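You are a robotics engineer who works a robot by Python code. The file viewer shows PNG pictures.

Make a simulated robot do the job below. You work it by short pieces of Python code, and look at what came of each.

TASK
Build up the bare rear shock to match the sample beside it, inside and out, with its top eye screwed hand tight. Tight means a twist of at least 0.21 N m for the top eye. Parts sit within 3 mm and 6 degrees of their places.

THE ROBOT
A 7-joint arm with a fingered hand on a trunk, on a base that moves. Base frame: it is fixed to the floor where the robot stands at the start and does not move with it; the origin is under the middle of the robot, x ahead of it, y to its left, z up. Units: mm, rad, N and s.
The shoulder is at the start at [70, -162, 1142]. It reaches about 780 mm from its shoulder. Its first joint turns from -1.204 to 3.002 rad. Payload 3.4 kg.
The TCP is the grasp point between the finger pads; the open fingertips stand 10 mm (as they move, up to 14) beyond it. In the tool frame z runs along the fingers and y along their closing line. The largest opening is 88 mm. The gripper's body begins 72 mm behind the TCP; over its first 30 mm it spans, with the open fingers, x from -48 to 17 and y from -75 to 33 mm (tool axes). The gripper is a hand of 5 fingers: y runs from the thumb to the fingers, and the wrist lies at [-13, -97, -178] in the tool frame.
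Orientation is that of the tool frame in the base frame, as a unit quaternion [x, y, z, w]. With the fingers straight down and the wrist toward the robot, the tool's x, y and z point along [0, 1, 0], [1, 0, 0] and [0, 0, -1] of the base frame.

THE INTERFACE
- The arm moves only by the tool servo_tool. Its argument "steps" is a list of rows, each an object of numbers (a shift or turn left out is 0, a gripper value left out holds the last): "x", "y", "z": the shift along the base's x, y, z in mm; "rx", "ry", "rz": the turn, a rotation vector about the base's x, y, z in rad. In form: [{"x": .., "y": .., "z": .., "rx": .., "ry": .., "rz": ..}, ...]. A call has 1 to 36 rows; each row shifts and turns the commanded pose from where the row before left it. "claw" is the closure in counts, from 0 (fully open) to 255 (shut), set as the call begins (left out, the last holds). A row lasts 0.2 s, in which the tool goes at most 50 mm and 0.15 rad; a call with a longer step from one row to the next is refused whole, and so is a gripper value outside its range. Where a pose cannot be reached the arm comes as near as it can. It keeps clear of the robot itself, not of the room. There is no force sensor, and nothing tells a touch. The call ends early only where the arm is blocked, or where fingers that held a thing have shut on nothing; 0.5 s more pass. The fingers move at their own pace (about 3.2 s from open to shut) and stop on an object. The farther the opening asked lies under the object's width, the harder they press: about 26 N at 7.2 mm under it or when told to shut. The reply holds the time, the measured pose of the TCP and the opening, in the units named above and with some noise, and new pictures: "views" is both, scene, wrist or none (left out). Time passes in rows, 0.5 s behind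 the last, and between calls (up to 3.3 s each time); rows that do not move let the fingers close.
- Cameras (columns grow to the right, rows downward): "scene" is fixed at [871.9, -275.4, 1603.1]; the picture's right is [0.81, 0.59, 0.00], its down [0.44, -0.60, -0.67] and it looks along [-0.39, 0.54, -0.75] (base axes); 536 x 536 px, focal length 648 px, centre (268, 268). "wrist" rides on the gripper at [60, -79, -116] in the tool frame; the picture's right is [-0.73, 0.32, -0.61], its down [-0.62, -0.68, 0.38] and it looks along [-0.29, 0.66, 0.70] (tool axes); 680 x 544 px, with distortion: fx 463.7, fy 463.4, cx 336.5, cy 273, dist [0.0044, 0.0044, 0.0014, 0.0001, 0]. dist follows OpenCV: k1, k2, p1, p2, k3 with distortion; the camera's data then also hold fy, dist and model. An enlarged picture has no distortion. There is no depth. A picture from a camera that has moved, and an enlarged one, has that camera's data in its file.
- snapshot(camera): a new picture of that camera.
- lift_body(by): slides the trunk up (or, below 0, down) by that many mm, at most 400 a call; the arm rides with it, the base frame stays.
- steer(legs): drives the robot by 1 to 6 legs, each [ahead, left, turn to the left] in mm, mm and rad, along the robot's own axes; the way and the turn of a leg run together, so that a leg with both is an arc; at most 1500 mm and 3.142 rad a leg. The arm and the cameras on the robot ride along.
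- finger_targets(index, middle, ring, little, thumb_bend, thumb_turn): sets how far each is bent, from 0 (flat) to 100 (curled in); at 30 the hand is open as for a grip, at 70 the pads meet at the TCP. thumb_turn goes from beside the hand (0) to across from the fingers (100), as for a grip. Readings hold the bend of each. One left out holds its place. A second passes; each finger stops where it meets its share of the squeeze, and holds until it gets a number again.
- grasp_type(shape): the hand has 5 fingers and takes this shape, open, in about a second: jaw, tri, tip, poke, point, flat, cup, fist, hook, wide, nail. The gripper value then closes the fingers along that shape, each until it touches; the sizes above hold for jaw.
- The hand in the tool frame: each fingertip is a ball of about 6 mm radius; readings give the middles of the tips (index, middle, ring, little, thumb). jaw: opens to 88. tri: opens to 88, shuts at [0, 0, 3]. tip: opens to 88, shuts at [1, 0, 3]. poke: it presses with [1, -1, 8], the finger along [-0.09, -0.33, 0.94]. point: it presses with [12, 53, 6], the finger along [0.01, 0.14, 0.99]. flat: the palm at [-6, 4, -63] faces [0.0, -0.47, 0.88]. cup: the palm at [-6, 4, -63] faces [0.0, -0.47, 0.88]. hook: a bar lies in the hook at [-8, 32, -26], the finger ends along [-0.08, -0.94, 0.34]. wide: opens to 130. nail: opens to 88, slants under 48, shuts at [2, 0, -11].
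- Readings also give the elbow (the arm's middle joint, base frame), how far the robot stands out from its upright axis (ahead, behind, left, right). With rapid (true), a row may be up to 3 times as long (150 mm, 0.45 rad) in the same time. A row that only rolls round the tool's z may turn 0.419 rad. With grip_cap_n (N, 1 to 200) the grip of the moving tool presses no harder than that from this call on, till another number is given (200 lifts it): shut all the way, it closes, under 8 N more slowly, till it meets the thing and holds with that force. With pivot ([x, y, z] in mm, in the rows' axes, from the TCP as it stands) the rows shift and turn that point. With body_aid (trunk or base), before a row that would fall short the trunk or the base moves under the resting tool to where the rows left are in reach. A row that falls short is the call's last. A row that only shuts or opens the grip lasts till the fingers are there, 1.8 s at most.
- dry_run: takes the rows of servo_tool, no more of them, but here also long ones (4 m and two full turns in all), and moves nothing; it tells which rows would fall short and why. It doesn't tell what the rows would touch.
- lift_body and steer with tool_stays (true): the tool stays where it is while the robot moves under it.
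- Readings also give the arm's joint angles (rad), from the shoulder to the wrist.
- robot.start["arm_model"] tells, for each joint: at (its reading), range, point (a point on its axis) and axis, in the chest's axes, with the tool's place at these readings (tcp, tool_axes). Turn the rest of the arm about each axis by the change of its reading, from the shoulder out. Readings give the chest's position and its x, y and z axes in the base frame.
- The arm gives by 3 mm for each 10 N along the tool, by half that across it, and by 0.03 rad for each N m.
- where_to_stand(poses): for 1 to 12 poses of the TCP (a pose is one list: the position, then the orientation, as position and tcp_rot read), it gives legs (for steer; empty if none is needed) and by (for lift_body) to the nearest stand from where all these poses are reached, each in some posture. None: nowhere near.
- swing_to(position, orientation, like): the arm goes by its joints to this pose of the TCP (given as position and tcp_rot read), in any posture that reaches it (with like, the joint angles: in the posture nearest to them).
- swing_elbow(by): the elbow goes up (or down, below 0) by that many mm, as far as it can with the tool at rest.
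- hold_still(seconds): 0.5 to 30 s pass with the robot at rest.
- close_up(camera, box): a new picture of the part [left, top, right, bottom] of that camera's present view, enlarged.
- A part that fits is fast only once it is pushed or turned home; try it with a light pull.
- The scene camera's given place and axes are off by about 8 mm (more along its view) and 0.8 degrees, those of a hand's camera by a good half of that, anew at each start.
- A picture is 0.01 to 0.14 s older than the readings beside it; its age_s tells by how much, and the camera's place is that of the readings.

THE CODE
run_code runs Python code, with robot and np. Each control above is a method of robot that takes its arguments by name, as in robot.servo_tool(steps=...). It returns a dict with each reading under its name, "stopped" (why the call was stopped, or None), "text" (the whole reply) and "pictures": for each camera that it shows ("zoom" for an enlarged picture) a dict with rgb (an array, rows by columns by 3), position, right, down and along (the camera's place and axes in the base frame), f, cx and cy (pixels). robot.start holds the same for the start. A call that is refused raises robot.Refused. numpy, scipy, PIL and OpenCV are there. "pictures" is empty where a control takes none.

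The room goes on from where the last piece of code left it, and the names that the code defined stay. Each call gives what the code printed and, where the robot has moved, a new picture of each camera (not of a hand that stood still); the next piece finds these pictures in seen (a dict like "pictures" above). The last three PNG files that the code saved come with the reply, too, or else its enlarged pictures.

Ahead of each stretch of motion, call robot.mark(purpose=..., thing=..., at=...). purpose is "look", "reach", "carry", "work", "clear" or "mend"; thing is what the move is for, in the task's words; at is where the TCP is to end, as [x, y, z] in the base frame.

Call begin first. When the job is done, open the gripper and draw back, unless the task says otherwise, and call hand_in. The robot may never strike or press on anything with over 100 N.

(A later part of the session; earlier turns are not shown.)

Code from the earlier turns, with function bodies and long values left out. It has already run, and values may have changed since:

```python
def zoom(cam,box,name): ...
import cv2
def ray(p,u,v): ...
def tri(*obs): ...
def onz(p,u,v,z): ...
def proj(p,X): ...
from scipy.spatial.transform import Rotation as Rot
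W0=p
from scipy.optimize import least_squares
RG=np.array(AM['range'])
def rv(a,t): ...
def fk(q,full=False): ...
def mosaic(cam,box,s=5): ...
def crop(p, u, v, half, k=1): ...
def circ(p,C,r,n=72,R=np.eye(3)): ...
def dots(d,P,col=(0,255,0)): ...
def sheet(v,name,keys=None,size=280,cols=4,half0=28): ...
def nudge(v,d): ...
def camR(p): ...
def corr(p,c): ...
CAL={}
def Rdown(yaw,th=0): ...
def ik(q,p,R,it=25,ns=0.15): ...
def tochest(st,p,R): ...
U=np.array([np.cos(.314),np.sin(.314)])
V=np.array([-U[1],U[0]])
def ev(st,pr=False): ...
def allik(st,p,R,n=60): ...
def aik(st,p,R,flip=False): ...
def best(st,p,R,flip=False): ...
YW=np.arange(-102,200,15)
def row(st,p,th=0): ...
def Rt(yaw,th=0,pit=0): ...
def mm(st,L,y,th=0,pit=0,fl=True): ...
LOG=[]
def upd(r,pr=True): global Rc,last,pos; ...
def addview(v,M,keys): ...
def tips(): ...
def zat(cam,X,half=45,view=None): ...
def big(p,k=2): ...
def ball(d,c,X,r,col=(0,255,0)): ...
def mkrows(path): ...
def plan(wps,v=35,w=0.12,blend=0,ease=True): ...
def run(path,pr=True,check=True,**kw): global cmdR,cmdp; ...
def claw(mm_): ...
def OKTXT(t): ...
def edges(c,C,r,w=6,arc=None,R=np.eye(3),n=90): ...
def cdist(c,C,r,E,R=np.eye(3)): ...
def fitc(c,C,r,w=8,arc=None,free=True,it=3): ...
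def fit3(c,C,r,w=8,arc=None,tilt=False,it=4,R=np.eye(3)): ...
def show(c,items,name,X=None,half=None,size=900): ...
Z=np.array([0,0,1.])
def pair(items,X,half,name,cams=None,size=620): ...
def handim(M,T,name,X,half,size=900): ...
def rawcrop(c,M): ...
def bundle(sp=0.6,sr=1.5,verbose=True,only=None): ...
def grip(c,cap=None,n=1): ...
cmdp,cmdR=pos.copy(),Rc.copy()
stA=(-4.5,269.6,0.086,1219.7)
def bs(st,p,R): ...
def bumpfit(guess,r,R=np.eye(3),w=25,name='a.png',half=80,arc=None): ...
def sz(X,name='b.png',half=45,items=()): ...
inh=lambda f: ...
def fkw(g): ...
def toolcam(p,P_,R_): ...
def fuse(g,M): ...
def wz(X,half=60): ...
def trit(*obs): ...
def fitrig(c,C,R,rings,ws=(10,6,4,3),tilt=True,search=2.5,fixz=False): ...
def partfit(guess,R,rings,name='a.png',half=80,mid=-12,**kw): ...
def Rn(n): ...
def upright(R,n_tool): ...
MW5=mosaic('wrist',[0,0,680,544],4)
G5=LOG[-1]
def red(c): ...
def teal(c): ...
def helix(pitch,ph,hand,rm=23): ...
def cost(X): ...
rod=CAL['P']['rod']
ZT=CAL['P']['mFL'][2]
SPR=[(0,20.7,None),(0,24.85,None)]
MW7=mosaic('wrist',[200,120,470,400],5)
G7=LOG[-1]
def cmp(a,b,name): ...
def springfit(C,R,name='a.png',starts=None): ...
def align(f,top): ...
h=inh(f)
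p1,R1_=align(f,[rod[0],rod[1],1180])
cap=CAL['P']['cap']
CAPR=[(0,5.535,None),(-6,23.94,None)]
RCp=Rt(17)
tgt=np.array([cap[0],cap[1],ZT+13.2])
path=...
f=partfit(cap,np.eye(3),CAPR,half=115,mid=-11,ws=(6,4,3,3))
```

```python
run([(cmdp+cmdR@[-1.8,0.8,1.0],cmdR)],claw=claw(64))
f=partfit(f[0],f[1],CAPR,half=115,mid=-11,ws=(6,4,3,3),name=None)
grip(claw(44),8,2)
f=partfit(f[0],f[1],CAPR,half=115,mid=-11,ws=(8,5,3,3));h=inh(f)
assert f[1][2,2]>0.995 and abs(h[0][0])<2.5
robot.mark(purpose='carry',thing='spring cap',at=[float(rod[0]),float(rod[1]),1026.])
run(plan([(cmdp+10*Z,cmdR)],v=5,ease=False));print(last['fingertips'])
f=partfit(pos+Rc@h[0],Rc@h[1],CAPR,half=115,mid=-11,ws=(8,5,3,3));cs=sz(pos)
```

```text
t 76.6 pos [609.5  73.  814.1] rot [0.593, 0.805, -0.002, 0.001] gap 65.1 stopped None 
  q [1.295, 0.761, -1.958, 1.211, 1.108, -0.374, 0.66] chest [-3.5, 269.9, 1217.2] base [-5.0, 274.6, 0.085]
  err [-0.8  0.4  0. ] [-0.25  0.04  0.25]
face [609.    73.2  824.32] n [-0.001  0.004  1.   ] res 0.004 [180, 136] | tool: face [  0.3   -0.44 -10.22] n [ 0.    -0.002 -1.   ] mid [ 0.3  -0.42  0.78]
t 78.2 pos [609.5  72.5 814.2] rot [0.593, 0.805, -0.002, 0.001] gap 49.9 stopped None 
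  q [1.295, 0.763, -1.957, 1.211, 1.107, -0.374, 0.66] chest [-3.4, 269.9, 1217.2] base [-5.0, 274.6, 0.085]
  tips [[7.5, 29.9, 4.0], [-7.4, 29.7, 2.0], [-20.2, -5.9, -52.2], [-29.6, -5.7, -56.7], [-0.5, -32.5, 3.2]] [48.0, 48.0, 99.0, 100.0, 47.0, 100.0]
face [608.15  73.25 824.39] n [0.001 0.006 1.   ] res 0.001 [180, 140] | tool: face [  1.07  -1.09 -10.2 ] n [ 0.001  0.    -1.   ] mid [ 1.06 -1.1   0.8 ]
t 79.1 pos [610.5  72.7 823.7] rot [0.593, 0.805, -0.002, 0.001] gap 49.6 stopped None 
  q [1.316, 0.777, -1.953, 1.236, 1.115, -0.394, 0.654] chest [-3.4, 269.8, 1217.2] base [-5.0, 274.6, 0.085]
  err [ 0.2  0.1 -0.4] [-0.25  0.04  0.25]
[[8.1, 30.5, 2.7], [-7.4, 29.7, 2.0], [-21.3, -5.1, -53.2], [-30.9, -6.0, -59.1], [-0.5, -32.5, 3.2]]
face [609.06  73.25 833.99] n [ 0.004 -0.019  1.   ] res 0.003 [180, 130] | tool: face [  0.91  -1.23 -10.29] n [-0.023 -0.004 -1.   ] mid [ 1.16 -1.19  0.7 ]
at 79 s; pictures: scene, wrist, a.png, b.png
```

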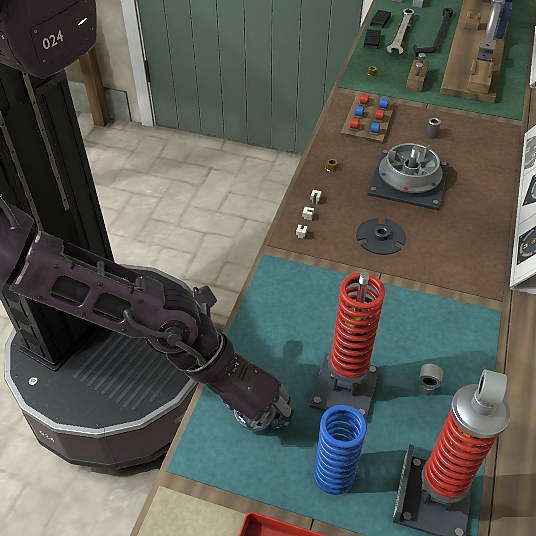

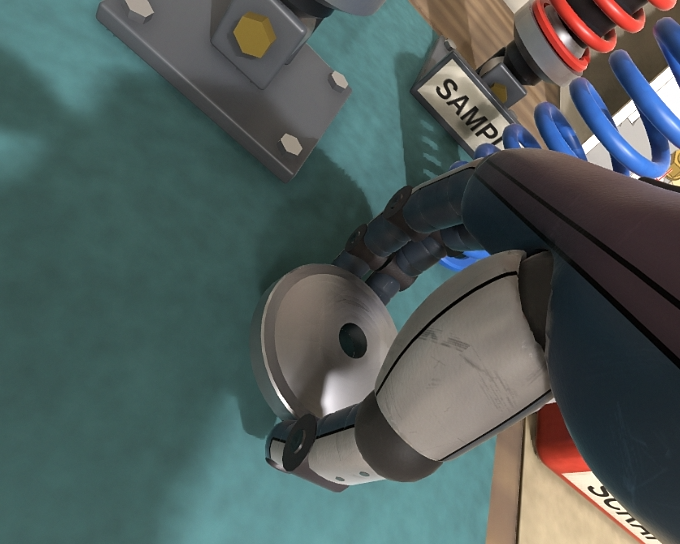

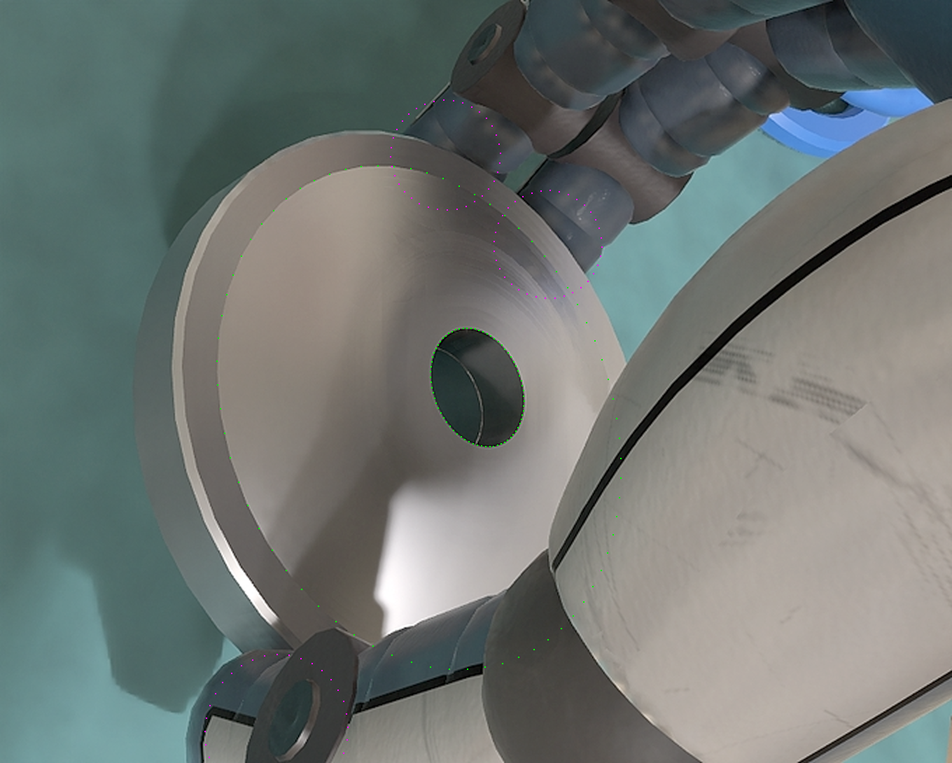

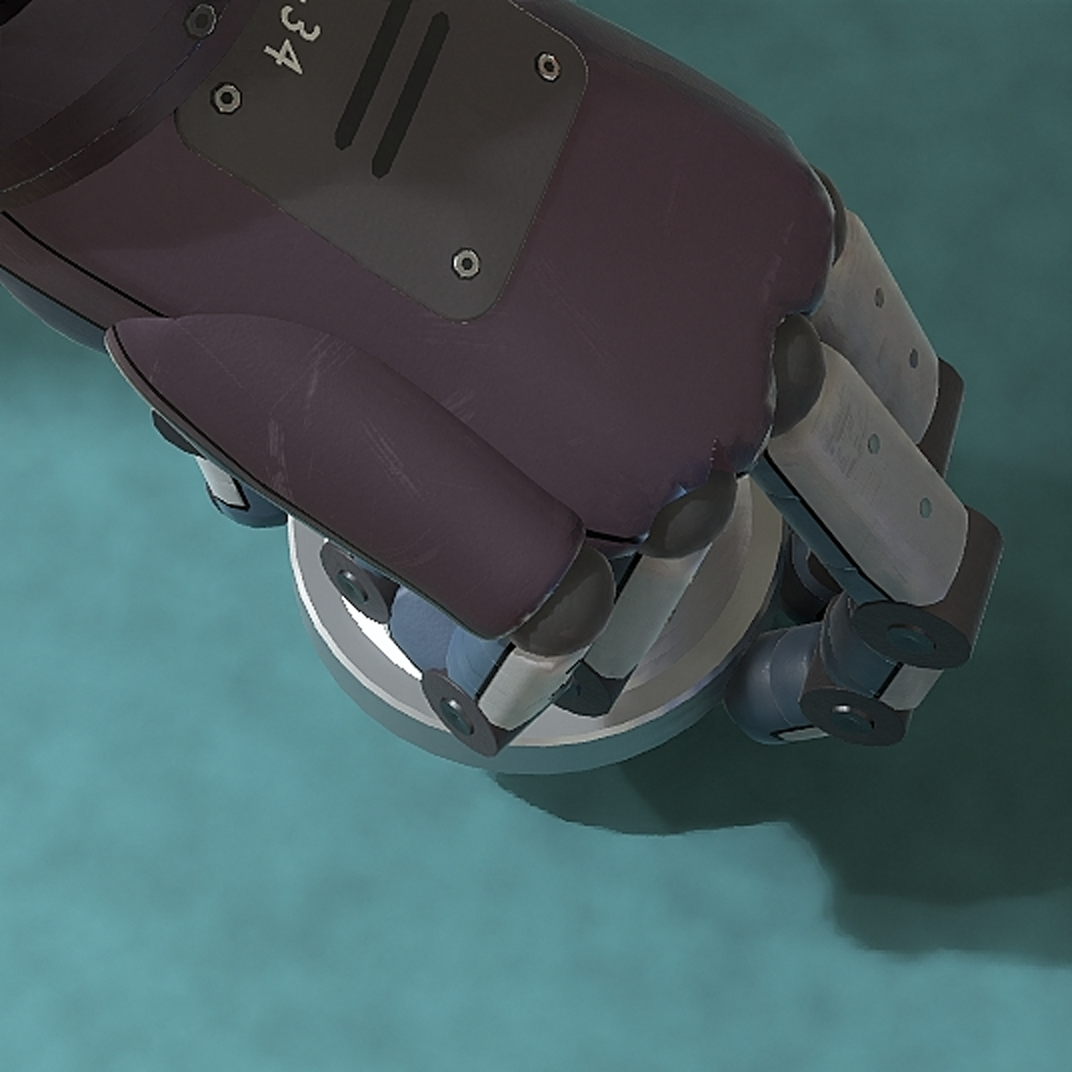

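```python
h=inh(f);upd(robot.hold_still(seconds=0.6),False)
f=partfit(pos+Rc@h[0],Rc@h[1],CAPR,half=115,mid=-11,ws=(8,5,3,3),name=None);h2=inh(f)
assert np.linalg.norm(h2[1][:,2]-h[1][:,2])<0.008 and np.linalg.norm(h2[0]-h[0])<0.4
h=h2;RC2=upright(RCp,h[1][:,2]);o=RC2@h[0]
tgt=rod+27*Z-o+[0.6,-0.4,0]
path=plan([([612,78,980],RC2),([625,100,1070],RC2),([660,152,1080],RC2),(tgt,RC2)],v=28,blend=2)
print(np.array([p for p,_ in path[-7:]]).round())
run(path);print(last['fingertips'])
f=partfit(pos+Rc@h[0],Rc@h[1],CAPR,half=115,mid=-11,ws=(8,5,3,3));h=inh(f);cs=sz(rod,half=50)
```

```text
face [608.38  73.94 834.46] n [ 0.004 -0.018  1.   ] res 0.002 [180, 130] | tool: face [  0.9   -1.22 -10.27] n [-0.023 -0.004 -1.   ] mid [ 1.15 -1.18  0.73]
[[ 621.   94. 1039.]
 [ 628.  105. 1059.]
 [ 639.  121. 1071.]
 [ 653.  141. 1075.]
 [ 667.  160. 1073.]
 [ 677.  174. 1069.]
 [ 685.  184. 1065.]]
t 83.1 pos [ 683.3  186.4 1065.3] rot [0.594, 0.804, -0.009, 0.006] gap 49.5 stopped None 
  q [1.723, 0.513, -1.784, 1.098, 1.466, -0.923, 0.45] chest [-3.8, 270.1, 1219.7] base [-5.0, 274.6, 0.085]
  err [-1.5  2.   0.2] [0.07 0.23 0.08]
[[8.1, 30.5, 2.7], [-7.4, 29.7, 2.0], [-22.5, -4.0, -54.4], [-31.2, -5.5, -58.3], [-0.5, -32.5, 3.2]]
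face [ 681.84  187.15 1075.59] n [ 0.003 -0.001  1.   ] res 0.03 [180, 136] | tool: face [  0.93  -1.25 -10.3 ] n [-0.022 -0.004 -1.   ] mid [ 1.18 -1.21  0.69]
at 83 s; pictures: scene, wrist, a.png, b.png
```

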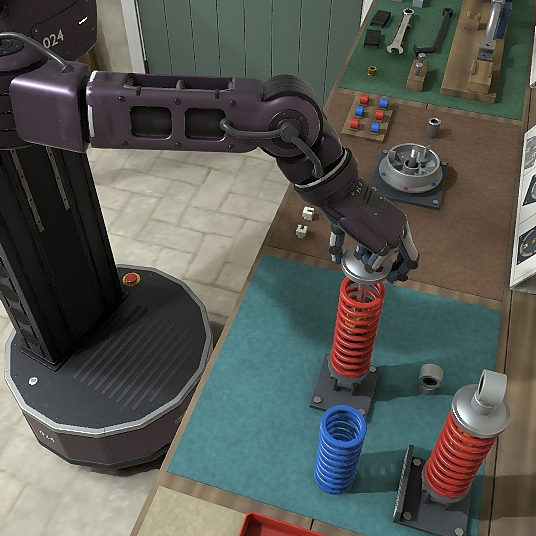

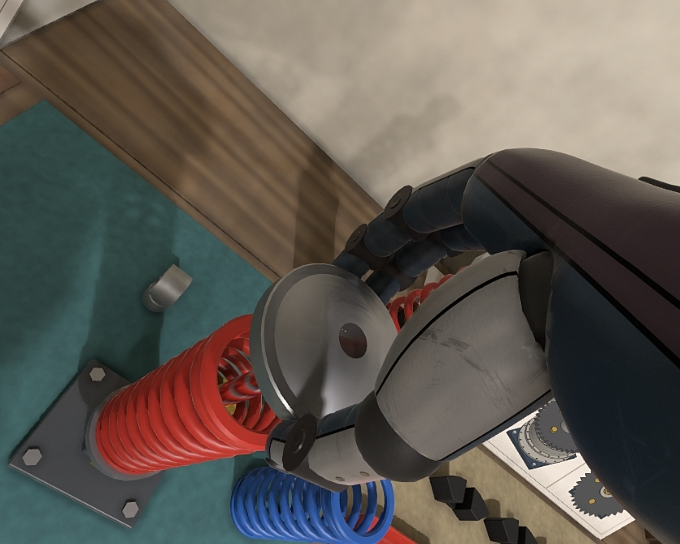

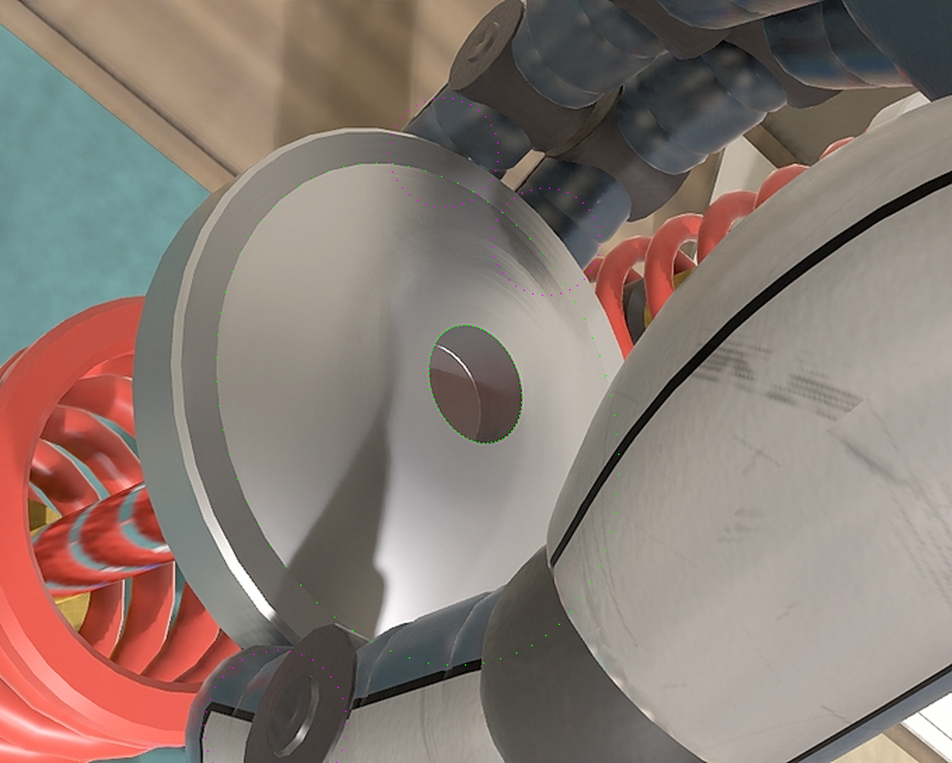

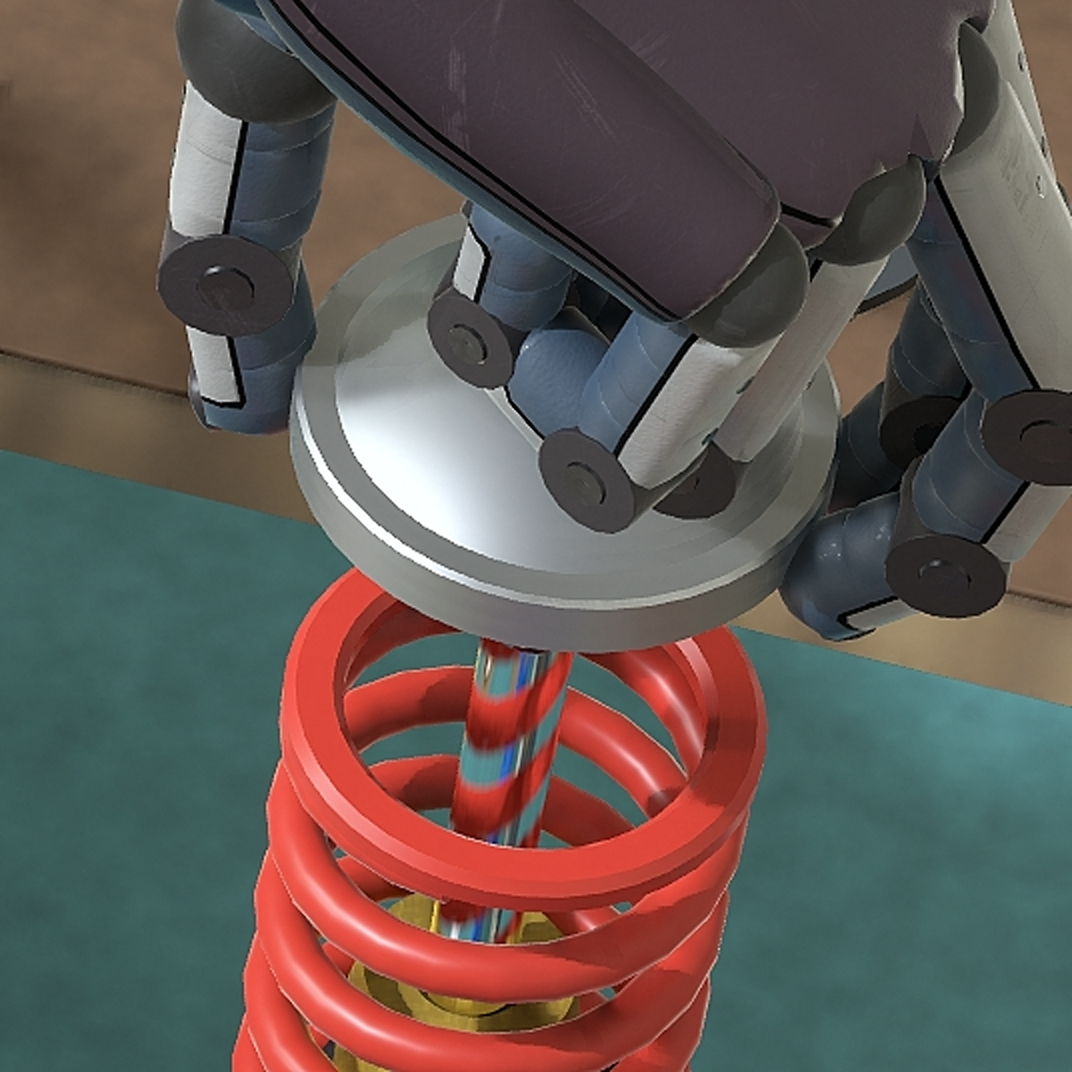

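```python
def boltc(c,X):
    u,v=proj(c,X)[0];s=c['f']/((X-c['position'])@c['along']);img=cv2.GaussianBlur(c['rgb'],(0,0),0.8)
    A=cv2.contourArea(circ(c,X,5.6,6).astype(np.float32));out=[]
    for a,b in[(0,0),(1.5,0),(-1.5,0),(0,1.5),(0,-1.5)]:
        m=np.zeros((img.shape[0]+2,img.shape[1]+2),np.uint8)
        cv2.floodFill(img.copy(),m,(int(u+a*s),int(v+b*s)),0,(13,)*3,(13,)*3,4|cv2.FLOODFILL_FIXED_RANGE|cv2.FLOODFILL_MASK_ONLY)
        P=np.argwhere(m[1:-1,1:-1]>0)
        if 0.75<len(P)/A<1.2: out.append(P.mean(0)[::-1]+0.5)
    return np.median(out,0) if out else None
def pnp(keys=('boFL','boBL','boFR'),extra=()):
    ob=list(extra);M=robot.snapshot(camera='wrist')['pictures']['wrist'];pf,Rf=fuse(LOG[-1],M)
    for k in keys:
        X=CAL['P'][k];u,v=proj(corr(toolcam(W0,pf,Rf),CAL['W']),X)[0]
        if not(8<u<672 and 8<v<536):continue
        z=zat('wrist',X,45,view=toolcam(W0,pf,Rf));uv=boltc(corr(toolcam(z,pf,Rf),CAL['W']),X)
        if uv is not None:ob.append((z,X,uv))
    un=lambda x:(pf+x[:3],Rot.from_rotvec(x[3:]/1000).as_matrix()@Rf)
    def res(x):
        r=[x[:3]/0.6,x[3:]/1.2]
        for z,X,uv in ob:
            c=corr(toolcam(z,*un(x)),CAL['W']);r.append((proj(c,X)[0]-uv)*((X-c['position'])@c['along'])/c['f']/0.15)
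        return np.concatenate(r)
    s=least_squares(res,np.zeros(6));p_,R_=un(s.x)
    print('pnp',len(ob),'fused',pf.round(2),'->',p_.round(2),s.x[3:].round(1),'chi2',round(2*s.cost,1),'true-cmd',(p_-cmdp).round(2))
    return p_,R_
pt,Rt_=pnp();C=pt+Rt_@h[0];print('cap',C,'rod',rod)
c1_=corr(zat('scene',rod,50),CAL['S'])
fs=fitrig(c1_,C,np.eye(3),[(-6,23.94,(60,235))],tilt=False,fixz=True,ws=(3,3),search=1.5);print('scene cap',fs[0],fs[2:])
fs=fitrig(c1_,np.r_[rod[:2],1022.0],np.eye(3),[(0,20.7,(330,210)),(0,24.85,(330,210))],tilt=False,fixz=True,ws=(3,3));print('scene spring',fs[0],fs[2:])
```

```text
pnp 3 fused [ 684.09  185.45 1065.66] -> [ 684.52  185.58 1065.72] [ 0.2 -0.4 -0.3] chi2 0.9 true-cmd [-0.31  1.15  0.66]
cap [ 683.032  186.327 1076.011] rod [ 682.765  185.561 1048.312]
scene cap [ 682.441  185.797 1076.011] (0.052260819374874146, [77])
scene spring [ 683.642  185.956 1022.   ] (0.06600824433826702, [120, 119])
at 83 s; pictures: 401_zoom.png, 402_zoom.png, 403_zoom.png
```

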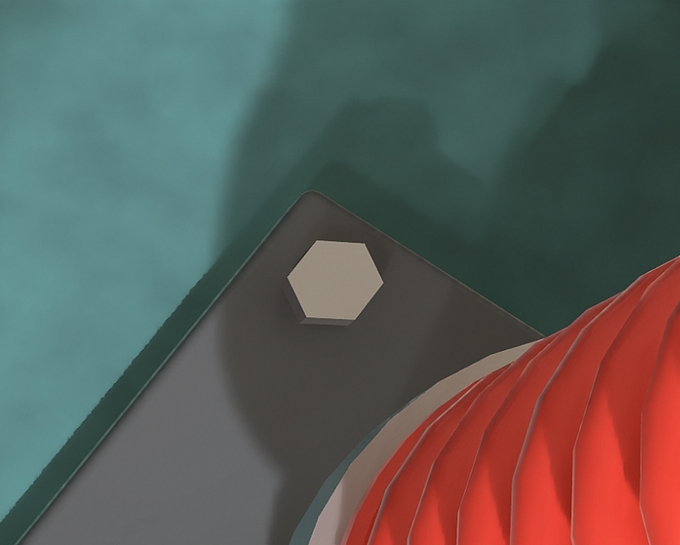

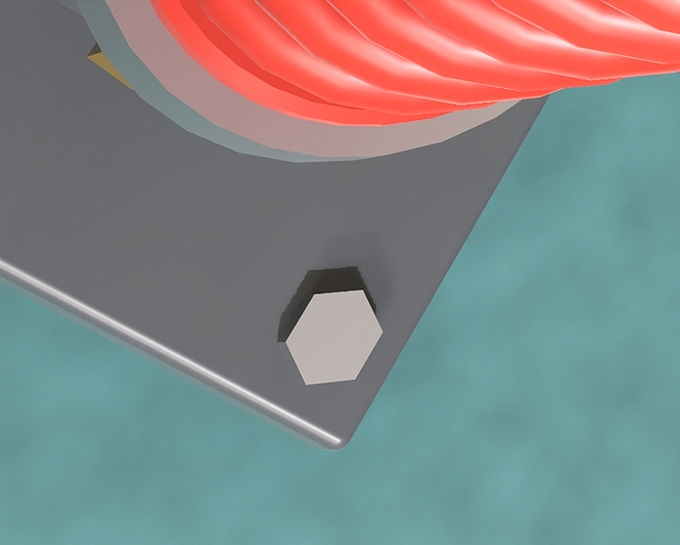

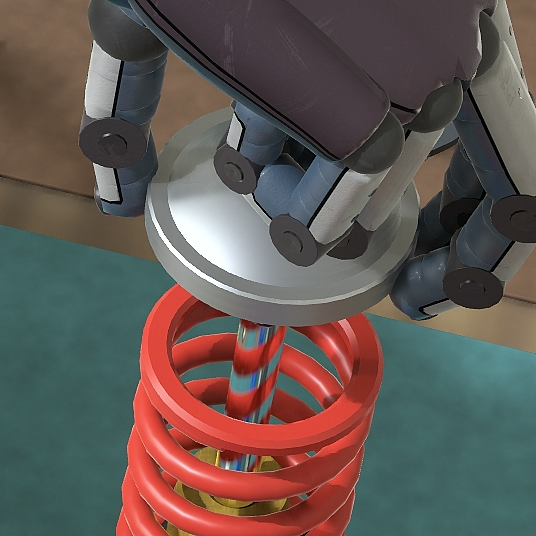

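```python
run([(cmdp+[0,-0.45,-d_],cmdR) for d_ in(3,9,15,19,22,26,30)])
f=partfit(pos+Rc@h[0],Rc@h[1],CAPR,half=115,mid=-11,ws=(8,5,3,3));h2=inh(f)
assert np.linalg.norm(h2[1][:,2]-h[1][:,2])<0.03 and np.linalg.norm(h2[0]-h[0])<1.2
run([(cmdp+[0,0,-d_],cmdR) for d_ in(3,6,8.5,9.8)]);print(last['fingertips'])
f=partfit(pos+Rc@h[0],Rc@h[1],CAPR,half=115,mid=-11,ws=(8,5,3,3));pt,Rt_=pnp();print(pt+Rt_@inh(f)[0]);cs=sz(rod-20*Z,half=50)
```

```text
t 85.0 pos [ 682.9  185.2 1035.8] rot [0.594, 0.804, -0.008, 0.008] gap 49.5 stopped None 
  q [1.686, 0.513, -1.827, 1.11, 1.442, -0.855, 0.487] chest [-3.7, 269.0, 1219.2] base [-5.0, 274.6, 0.085]
  err [-1.9  1.2  0.7] [ 0.03 -0.03  0.09]
face [ 681.56  185.83 1045.86] n [-0.003 -0.     1.   ] res 0.035 [138, 141] | tool: face [  0.77  -1.13 -10.08] n [-0.022 -0.007 -1.   ] mid [ 1.01 -1.06  0.92]
t 86.5 pos [ 683.5  185.2 1025.3] rot [0.594, 0.804, -0.008, 0.008] gap 49.5 stopped None 
  q [1.667, 0.515, -1.827, 1.108, 1.429, -0.84, 0.49] chest [-3.8, 269.2, 1219.2] base [-5.0, 274.7, 0.085]
  err [-1.3  1.2  0. ] [ 0.03 -0.03  0.09]
[[8.1, 30.5, 2.7], [-7.4, 29.7, 2.0], [-22.5, -4.0, -54.4], [-31.2, -5.5, -58.3], [-0.5, -32.5, 3.2]]
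face [ 680.18  186.26 1038.04] n [ 0.02  -0.002  1.   ] res 0.09 [147, 143] | tool: face [  1.7   -2.91 -12.77] n [-0.031  0.015 -0.999] mid [ 2.04 -3.07 -1.78]
pnp 3 fused [ 683.64  183.96 1025.8 ] -> [ 684.03  184.68 1025.91] [ 0.6 -0.3 -0.1] chi2 2.4 true-cmd [-0.79  0.7   0.64]
[ 680.709  185.71  1038.653]
at 87 s; pictures: scene, wrist, a.png, b.png
```

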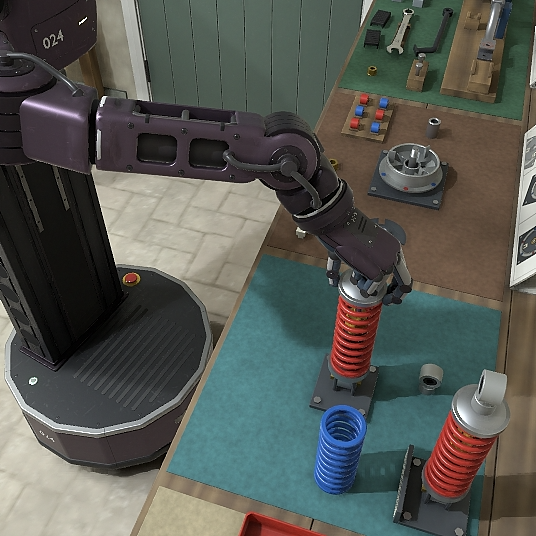

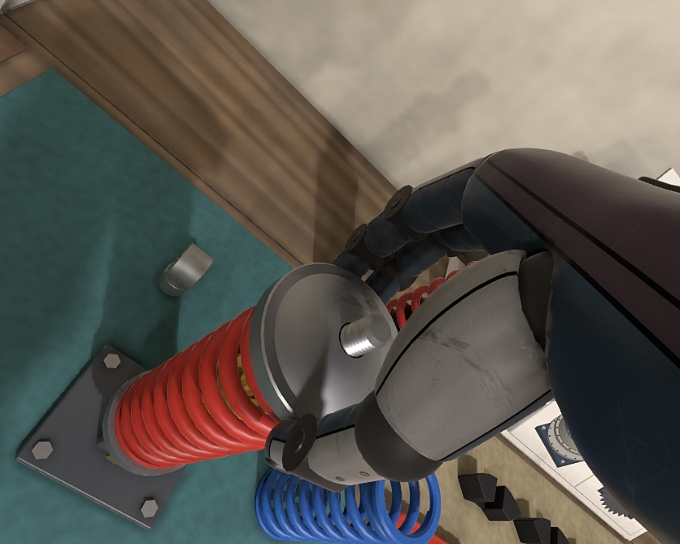

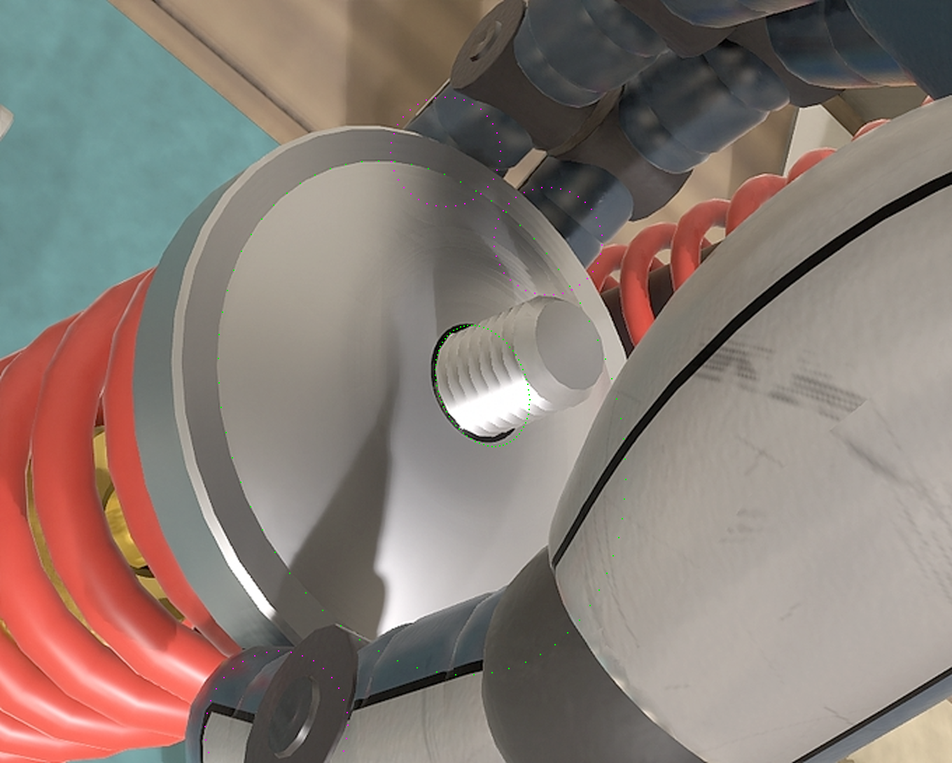

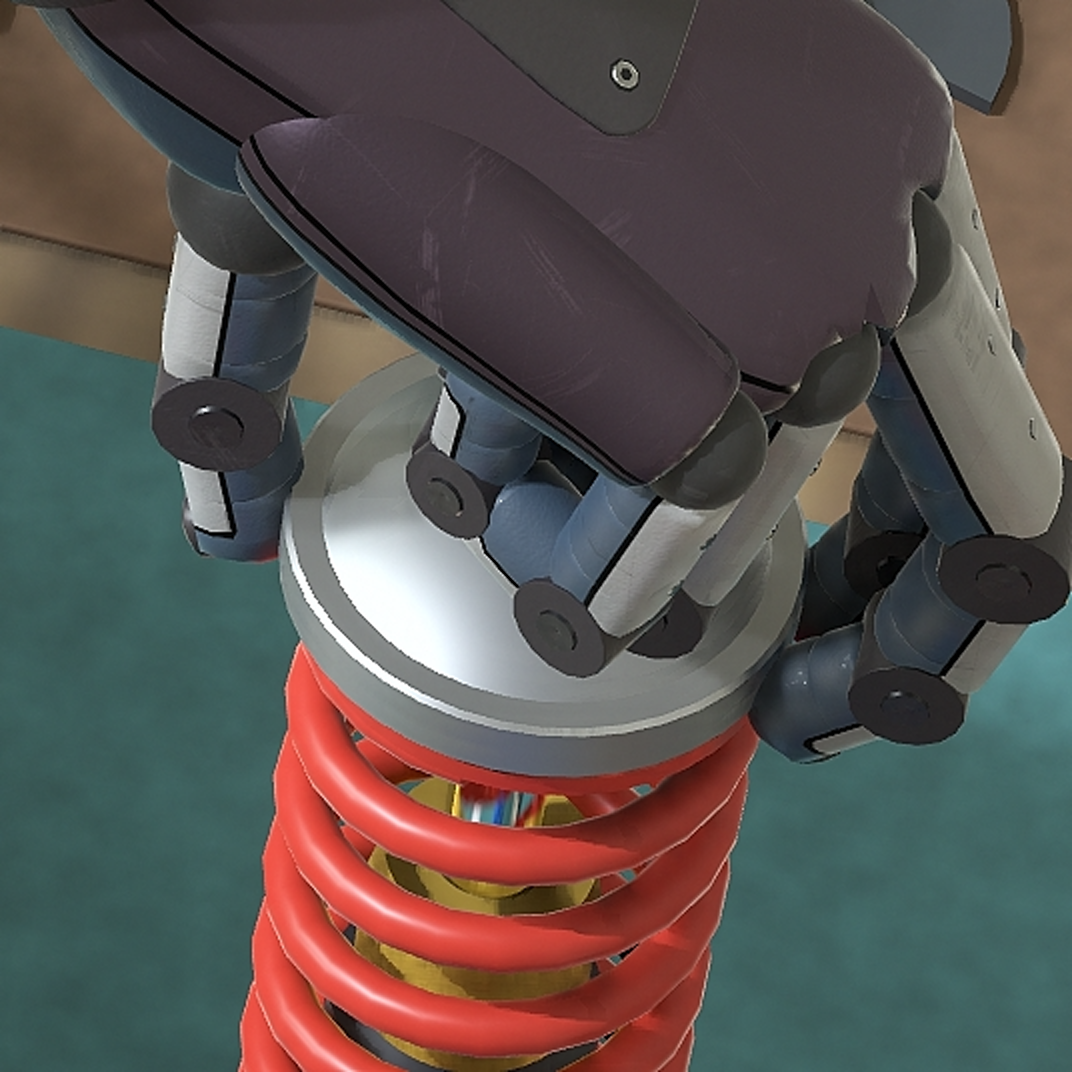

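```python
robot.mark(purpose='clear',thing='spring cap',at=[684,185,1080])
grip(claw(68))
CAPO=[(-6,23.94,(110,310)),(-6,27.37,(110,310))]
f=partfit(np.r_[rod[:2],1036.],np.eye(3),CAPO,half=115,mid=-11,ws=(4,3,3),tilt=False,search=1.5,name=None);pt,Rt_=pnp();C=pt+Rt_@inh(f)[0];print('cap',C)
c1_=corr(zat('scene',rod-20*Z,50),CAL['S'])
fs=fitrig(c1_,np.r_[rod[:2],1036.],np.eye(3),[(-6,23.94,(60,235))],tilt=False,fixz=True,ws=(3,3),search=1.5);print('scene cap',fs[0],fs[2:])
cS=CAL['cams']['S0'];cW=CAL['cams']['W0'];c5=corr(toolcam(MW5,*fuse(G5,MW5)),CAL['W']);c7=corr(toolcam(MW7,*fuse(G7,MW7)),CAL['W'])
o=[]
for c in(cS,cW,c5):
    a=fitrig(c,[857.5,115,1036.],np.eye(3),[(-6,23.94,None),(-6,27.37,None)],tilt=False,fixz=True,ws=(3,3),search=3);print('sample cap',a[0],a[2:]);o.append((c,*proj(c,a[0])[0]))
SAMP=tri(*o);print(SAMP)
def hz(a):return np.array([np.cos(np.radians(a)),np.sin(np.radians(a)),0])
E=np.array([775.,249.,ZT+33]);ea=-72.
def eyeitems(E,ea):
    n=hz(ea);R=Rn(n)
    return [(E+s*n*10,r_,R) for s in(1,-1) for r_ in(14,9.5)]+[(E-33*Z,11),(E-19*Z,11)]
pair(eyeitems(E,ea),E-8*Z,32,'a.png',(cS,cW,c7),size=500)
Es=np.r_[SAMP[0][:2],SAMP[0][2]+33]
pair(eyeitems(Es,18),Es-8*Z,36,'b.png',(cS,cW,c5),size=500)
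```

```text
t 87.9 pos [ 683.4  184.3 1025. ] rot [0.595, 0.804, -0.008, 0.007] gap 68.8 stopped None 
  q [1.665, 0.513, -1.827, 1.11, 1.428, -0.838, 0.494] chest [-3.9, 269.1, 1219.2] base [-5.0, 274.6, 0.085]
  tips [[8.0, 40.5, 3.5], [-6.9, 39.7, 2.8], [-20.9, -6.8, -48.4], [-31.6, -6.7, -53.5], [0.4, -40.7, 3.5]] [39.0, 39.0, 96.0, 97.0, 38.0, 98.0]
face [ 682.67  185.48 1036.17] n [0. 0. 1.] res 0.033 [92, 99] | tool: face [  1.1  -0.4 -11.2] n [-0.021 -0.005 -1.   ] mid [ 1.33 -0.35 -0.2 ]
pnp 3 fused [ 683.49  184.46 1025.07] -> [ 683.83  184.62 1025.12] [ 0.1 -0.3 -0.1] chi2 0.6 true-cmd [-0.99  0.64 -0.15]
cap [ 683.091  185.785 1036.287]
scene cap [ 682.735  186.267 1036.   ] (0.054300865735433135, [79])
sample cap [ 857.647  116.088 1036.   ] (0.03815771733444073, [132, 145])
sample cap [ 857.088  115.833 1036.566] (0.0805591887983077, [100, 123])
sample cap [ 857.804  115.29  1035.719] (0.044747091468391176, [100, 146])
(array([ 857.5,  115.7, 1036.2]), [0.3, 0.1, 0.4])
at 88 s; pictures: scene, wrist, a.png, b.png
```

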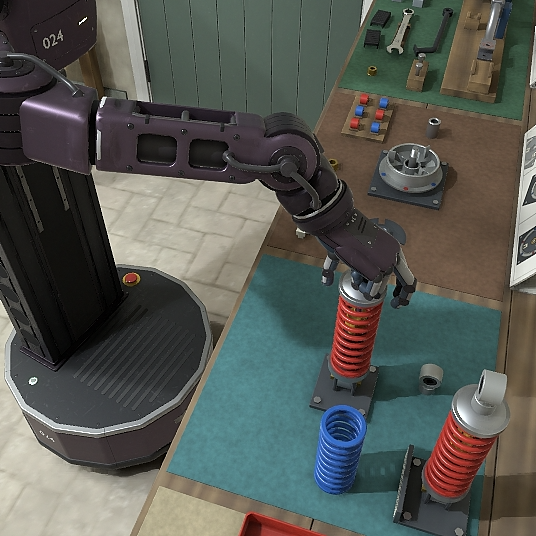

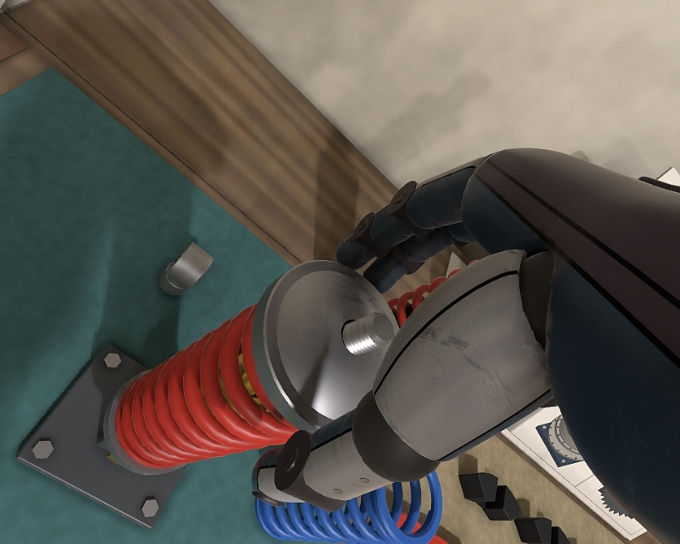

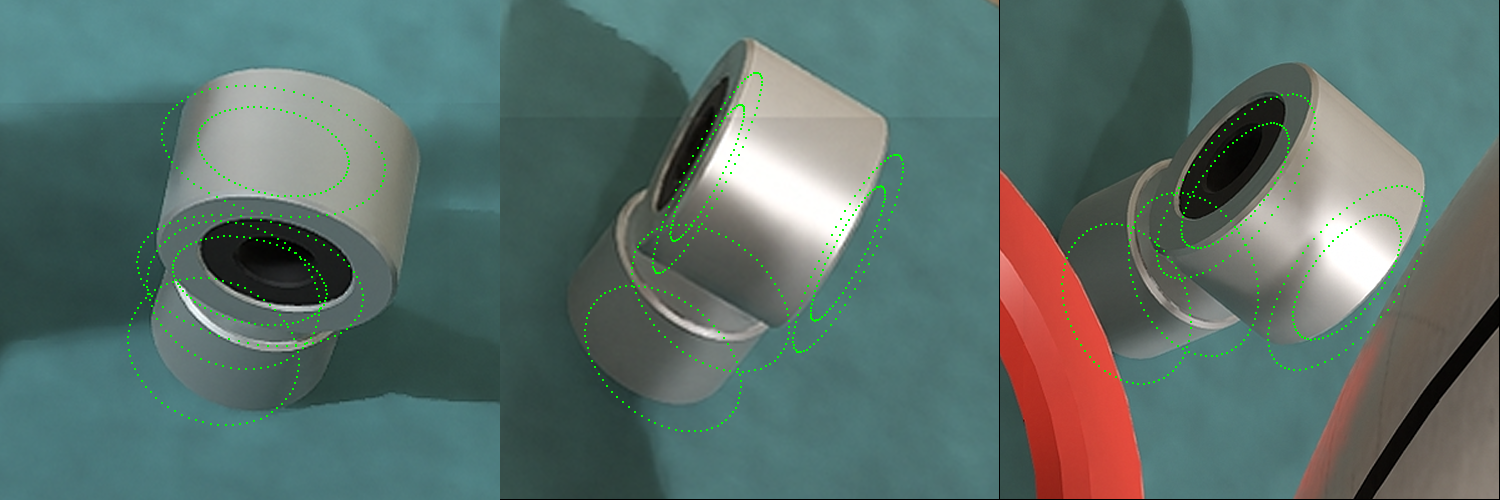

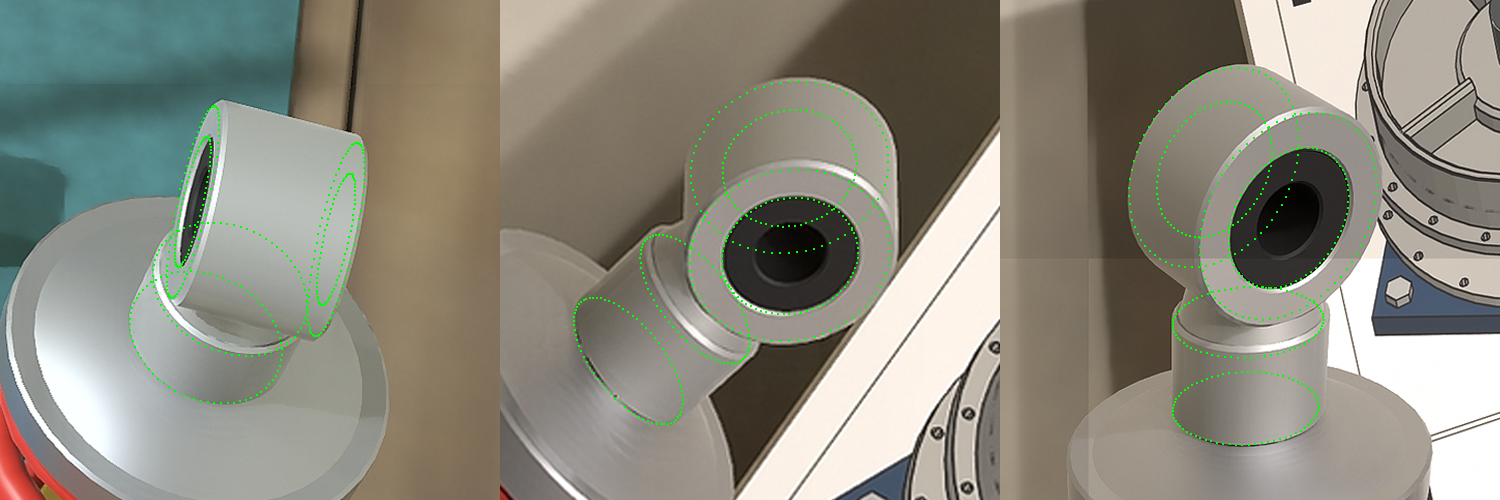

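```python
for c in(cW,c5):
    n=-hz(18);R=Rn(n)
    for r_ in(9.4,14.1,5.0):
        Ed=edges(c,Es+10*n,r_,4,None,R,180)
        s=least_squares(lambda x:cdist(c,Es+10*n+x[0]*R[:,0]+x[1]*R[:,1],x[2],Ed,R),[0,0,r_],loss='cauchy',f_scale=0.08);print(s.x.round(2),end=' ')
    print()
E=np.array([777.6,252.8,ZT+33.2])
for c,s_ in((cS,1),(cW,-1),(c7,-1)):
    a=fitrig(c,E,Rn(s_*hz(-72)),[(10,14.1,None),(10,9.45,None),(9.2,15,None)],fixz=True,ws=(3,3,3),search=2);print(a[0],np.degrees(np.arctan2(*(s_*a[1][[1,0],2]))),a[1][2,2],a[2:])
pair(eyeitems(E,ea),E-8*Z,32,'a.png',(cS,cW,c7),size=500)
for u,v,hd in[(225,350,20),(240,320,20),(235,330,25),(225,320,30)]:
    b=U*u+V*v;s3=(b[0],b[1],np.radians(hd));print(u,v,hd,b.round())
    for z in(1220,1260,1300):
        print('  eye',z,[bs(s3+(z,),[778,253,zz],Rt(-72,th,pit)) for zz,th,pit in((840,0,0),(840,0,5),(960,0,5))])
    print(' '*12,' '.join('%4d'%y for y in YW))
    for z in(1260,1440):print('  rod',z,'  ',row(s3+(z,),[683,186,1080]))
```

```text
[-0.28  0.4   9.49] [ 0.03  0.01 14.48] [-0.52  0.62  4.96] 
[ 0.09 -0.12  9.47] [ 0.32 -0.36 14.36] [-0.2   0.15  4.96] 
[776.709 252.814 835.059] -72.9164717518282 0.02492470992064791 (0.1861085316787996, [171, 180, 159])
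[776.847 252.97  835.059] -72.35791326748306 0.0016653761715405332 (0.5430415447022661, [174, 178, 158])
[777.004 252.313 835.059] -72.11888040552626 0.017043770665442163 (0.22913631298839032, [175, 167, 167])
225 350 20 [106. 402.]
  eye 1220 [' 0.23 [0.7, 1.4, -1.2, 2.1, 132.0]', ' 0.27 [0.7, 1.5, -1.1, 2.0, 132.0]', ' 0.13 [1.1, 1.6, -1.3, 2.1, 132.0]']
  eye 1260 [' 0.17 [0.5, 1.0, -1.2, 1.9, 104.0]', ' 0.18 [0.5, 1.0, -1.2, 1.9, 100.0]', ' 0.18 [1.0, 1.6, -1.2, 2.1, 132.0]']
  eye 1300 ['      -          ', '      -          ', ' 0.22 [0.9, 1.5, -1.2, 2.1, 132.0]']
             -102  -87  -72  -57  -42  -27  -12    3   18   33   48   63   78   93  108  123  138  153  168  183  198
  rod 1260       .    .    .    .    3   12   21   33   32    .   29   39   28   12    .    .    .    .    .    .    .
  rod 1440       7   11   14   18   26   34   29   40   62   23   66   74   55   32   10    .    .    .    .    .    .
240 320 20 [129. 378.]
  eye 1220 [' 0.19 [0.9, 1.4, -1.2, 2.3, 132.0]', ' 0.23 [1.0, 1.5, -1.2, 2.2, 132.0]', ' 0.11 [1.2, 1.6, -1.3, 2.2, 132.0]']
  eye 1260 [' 0.25 [0.8, 1.4, -1.2, 2.2, 132.0]', ' 0.27 [0.8, 1.4, -1.1, 2.2, 128.0]', ' 0.16 [1.2, 1.5, -1.3, 2.2, 132.0]']
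  eye 1300 [' 0.13 [0.4, -0.7, -1.3, 1.6, 0.0]', ' 0.18 [0.5, 0.9, -1.2, 2.0, 92.0]', ' 0.19 [1.1, 1.5, -1.2, 2.2, 132.0]']
             -102  -87  -72  -57  -42  -27  -12    3   18   33   48   63   78   93  108  123  138  153  168  183  198
  rod 1260       .    .    .    .    .    5   14   28   42    2   14   40   32   18    6    .    .    .    .    .    .
  rod 1440       5    8    9   12   18   30   23   30   51   32   40   83   65   45   27   10    .    .    .    .    .
235 330 25 [122. 386.]
  eye 1220 [' 0.21 [1.0, 1.4, -1.2, 2.3, 132.0]', ' 0.23 [1.0, 1.4, -1.1, 2.2, 132.0]', ' 0.09 [1.2, 1.5, -1.3, 2.2, 128.0]']
  eye 1260 [' 0.26 [0.8, 1.4, -1.2, 2.2, 132.0]', ' 0.29 [0.8, 1.4, -1.1, 2.2, 132.0]', ' 0.13 [1.2, 1.5, -1.3, 2.2, 128.0]']
  eye 1300 [' 0.26 [0.6, 1.2, -1.2, 2.1, 120.0]', ' 0.28 [0.6, 1.2, -1.1, 2.0, 116.0]', ' 0.18 [1.1, 1.4, -1.2, 2.2, 128.0]']
             -102  -87  -72  -57  -42  -27  -12    3   18   33   48   63   78   93  108  123  138  153  168  183  198
  rod 1260       .    .    .    .    .    .    7   19   31    7   19   33   22   11    0    .    .    .    .    .    .
  rod 1440       3    7   11   14   21   28   23   33   54   19   53   83   61   43   24    7    .    .    .    .    .
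225 320 30 [115. 374.]
  eye 1220 [' 0.20 [1.0, 1.4, -1.2, 2.3, 132.0]', ' 0.23 [1.0, 1.4, -1.1, 2.2, 132.0]', ' 0.08 [1.3, 1.5, -1.3, 2.2, 128.0]']
  eye 1260 [' 0.26 [0.9, 1.4, -1.2, 2.3, 132.0]', ' 0.31 [0.9, 1.4, -1.1, 2.2, 132.0]', ' 0.13 [1.2, 1.5, -1.3, 2.2, 128.0]']
  eye 1300 [' 0.31 [0.6, 1.4, -1.1, 2.2, 132.0]', ' 0.33 [0.6, 1.4, -1.1, 2.1, 128.0]', ' 0.18 [1.1, 1.4, -1.2, 2.2, 128.0]']
             -102  -87  -72  -57  -42  -27  -12    3   18   33   48   63   78   93  108  123  138  153  168  183  198
  rod 1260       .    .    .    .    .    .    1   14   23   17   17   23   14    4    .    .    .    .    .    .    .
  rod 1440       3    4    9   13   20   28   22   32   54   20   58   85   65   44   26    9    .    .    .    .    .
at 88 s; pictures: a.png
```

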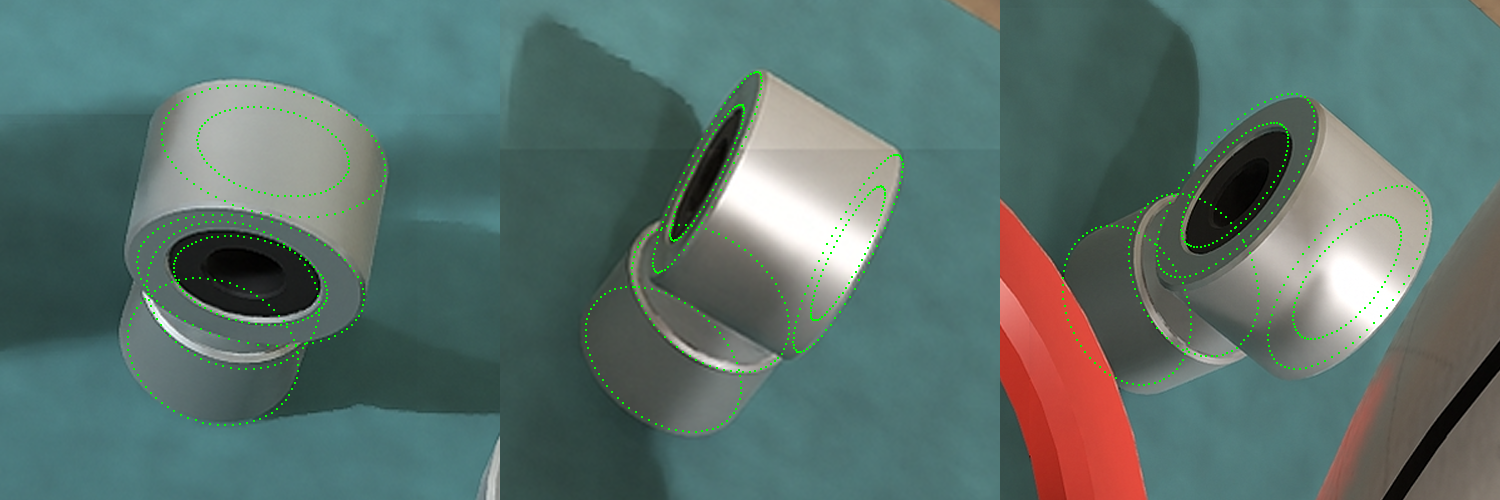

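```python
E=np.array([776.8,252.8,ZT+33.1])
def sim(st_path,q,pr=True,ns=0.03):
    worst=9;mx=0
    for tag,st,p,R in st_path:
        q2,e=ik(q,*tochest(st,p,R),it=10,ns=ns);dq=np.abs(q2-q).max();q=q2
        m=np.minimum(q-RG[:,0],RG[:,1]-q).min() if e<0.003 else -e;worst=min(worst,m);mx=max(mx,dq)
        if pr and tag:
            el=rv([0,0,1],st[2])@fk(q,True)[2][3]+[st[0],st[1],st[3]];print(tag,q.round(2),round(m,2),round(dq,2),el.round())
    return round(worst,2),round(mx,2)
def seg(a,b,n,tag):
    o=[]
    for s in np.linspace(0,1,n+1)[1:]:
        x=np.array(a)*(1-s)+np.array(b)*s;o.append((tag if s==1 else None,tuple(x[:4]),x[4:7],Rt(*x[7:])))
    return o
def job(u,v,hd,z1,z2,pit):
    b=U*u+V*v;s3=[b[0],b[1],np.radians(hd)]
    K=[('',list(stA)+[684,185,1025,17,0,0]),('up',list(stA)+[684,185,1090,17,0,0]),('st',s3+[z1,760,270,1110,-20,0,0]),('ov',s3+[z1,777,270,1000,-72,0,pit]),('eye',s3+[z1,777,253,840,-72,0,pit]),('lift',s3+[z2,777,253,840+z2-z1,-72,0,pit]),('hi',s3+[z2,760,250,1100,-50,0,pit]),('rod',s3+[z2,683,186,1090,18,0,pit])]
    for y in(-27,-72,-27,18,63,108,63,18,-27,-72):K.append(('y%d'%y,s3+[z2,683,186,1080,y,0,pit]))
    return sum([seg(K[i][1],K[i+1][1],12,K[i+1][0]) for i in range(len(K)-1)],[])
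qn=np.array(last['joint angles'])
print(sim(job(235,330,25,1260,1440,3),qn))
for a in[(235,330,25,1220,1440,3),(235,330,25,1220,1400,3),(225,330,18,1220,1440,3),(225,330,18,1220,1380,3),(240,280,15,1220,1440,3),(240,280,15,1220,1380,3),(235,300,10,1220,1440,3),(235,300,10,1220,1380,3)]:print(a,sim(job(*a),qn,False))
```

```text
up [ 1.72  0.52 -1.69  1.08  1.46 -0.99  0.42] 0.43 0.01 [ 369.   11. 1259.]
st [ 1.97  1.13 -2.    1.74  1.08 -1.36  1.45] 0.05 0.06 [ 500.   88. 1309.]
ov [ 1.81  0.71 -2.36  1.24  1.46 -1.38  2.22] 0.03 0.06 [ 554.  203. 1300.]
eye [ 1.32  0.61 -2.17  0.85  1.32 -1.16  2.19] 0.25 0.06 [ 551.  235. 1179.]
lift [ 1.27  0.63 -2.03  0.85  1.22 -1.21  2.18] 0.2 0.01 [ 547.  229. 1350.]
hi [ 1.53  0.92 -2.08  1.42  1.02 -1.24  2.07] 0.17 0.03 [ 537.  147. 1417.]
rod [ 1.34  1.48 -1.94  1.77  0.89 -0.52  0.86] 0.63 0.18 [ 429.   15. 1418.]
y-27 [ 1.1   1.35 -1.67  1.84  0.63 -1.11  1.79] 0.3 0.05 [ 455.   39. 1394.]
y-72 [ 1.43  1.12 -2.01  1.65  1.   -1.41  2.44] -0.03 0.08 [ 506.   93. 1405.]
y-27 [ 1.36  1.33 -1.98  1.84  0.64 -1.07  1.86] 0.34 0.06 [ 463.   44. 1409.]
y18 [ 1.18  1.46 -1.78  1.75  0.86 -0.5   0.87] 0.77 0.13 [ 431.   17. 1411.]
y63 [ 0.99  1.4  -1.53  1.43  2.15 -0.62 -1.06] 0.71 0.1 [ 442.   27. 1397.]
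y108 [ 0.98  1.17 -1.36  1.01  2.18 -1.28 -1.85] 0.14 0.06 [ 482.   75. 1364.]
y63 [ 0.83  1.4  -1.33  1.43  2.09 -0.65 -1.03] 0.76 0.09 [ 438.   26. 1390.]
y18 [ 0.78  1.46 -1.34  1.75  0.88 -0.54  0.81] 0.77 0.13 [ 425.   14. 1401.]
y-27 [ 0.75  1.34 -1.25  1.84  0.61 -1.17  1.71] 0.25 0.05 [ 444.   34. 1375.]
y-72 [ 1.4   1.12 -1.98  1.66  0.99 -1.41  2.43] -0.04 0.11 [ 505.   92. 1403.]
(np.float64(-0.07), np.float64(0.2))
(235, 330, 25, 1220, 1440, 3) (np.float64(-0.07), np.float64(0.2))
(235, 330, 25, 1220, 1400, 3) (np.float64(-0.1), np.float64(0.18))
(225, 330, 18, 1220, 1440, 3) (np.float64(-0.03), np.float64(0.19))
(225, 330, 18, 1220, 1380, 3) (np.float64(-0.04), np.float64(0.18))
(240, 280, 15, 1220, 1440, 3) (np.float64(-0.04), np.float64(0.19))
(240, 280, 15, 1220, 1380, 3) (np.float64(-0.03), np.float64(0.16))
(235, 300, 10, 1220, 1440, 3) (np.float64(-0.02), np.float64(0.18))
(235, 300, 10, 1220, 1380, 3) (np.float64(-0.01), np.float64(0.16))
at 88 s; pictures: none, as the robot has not moved
```

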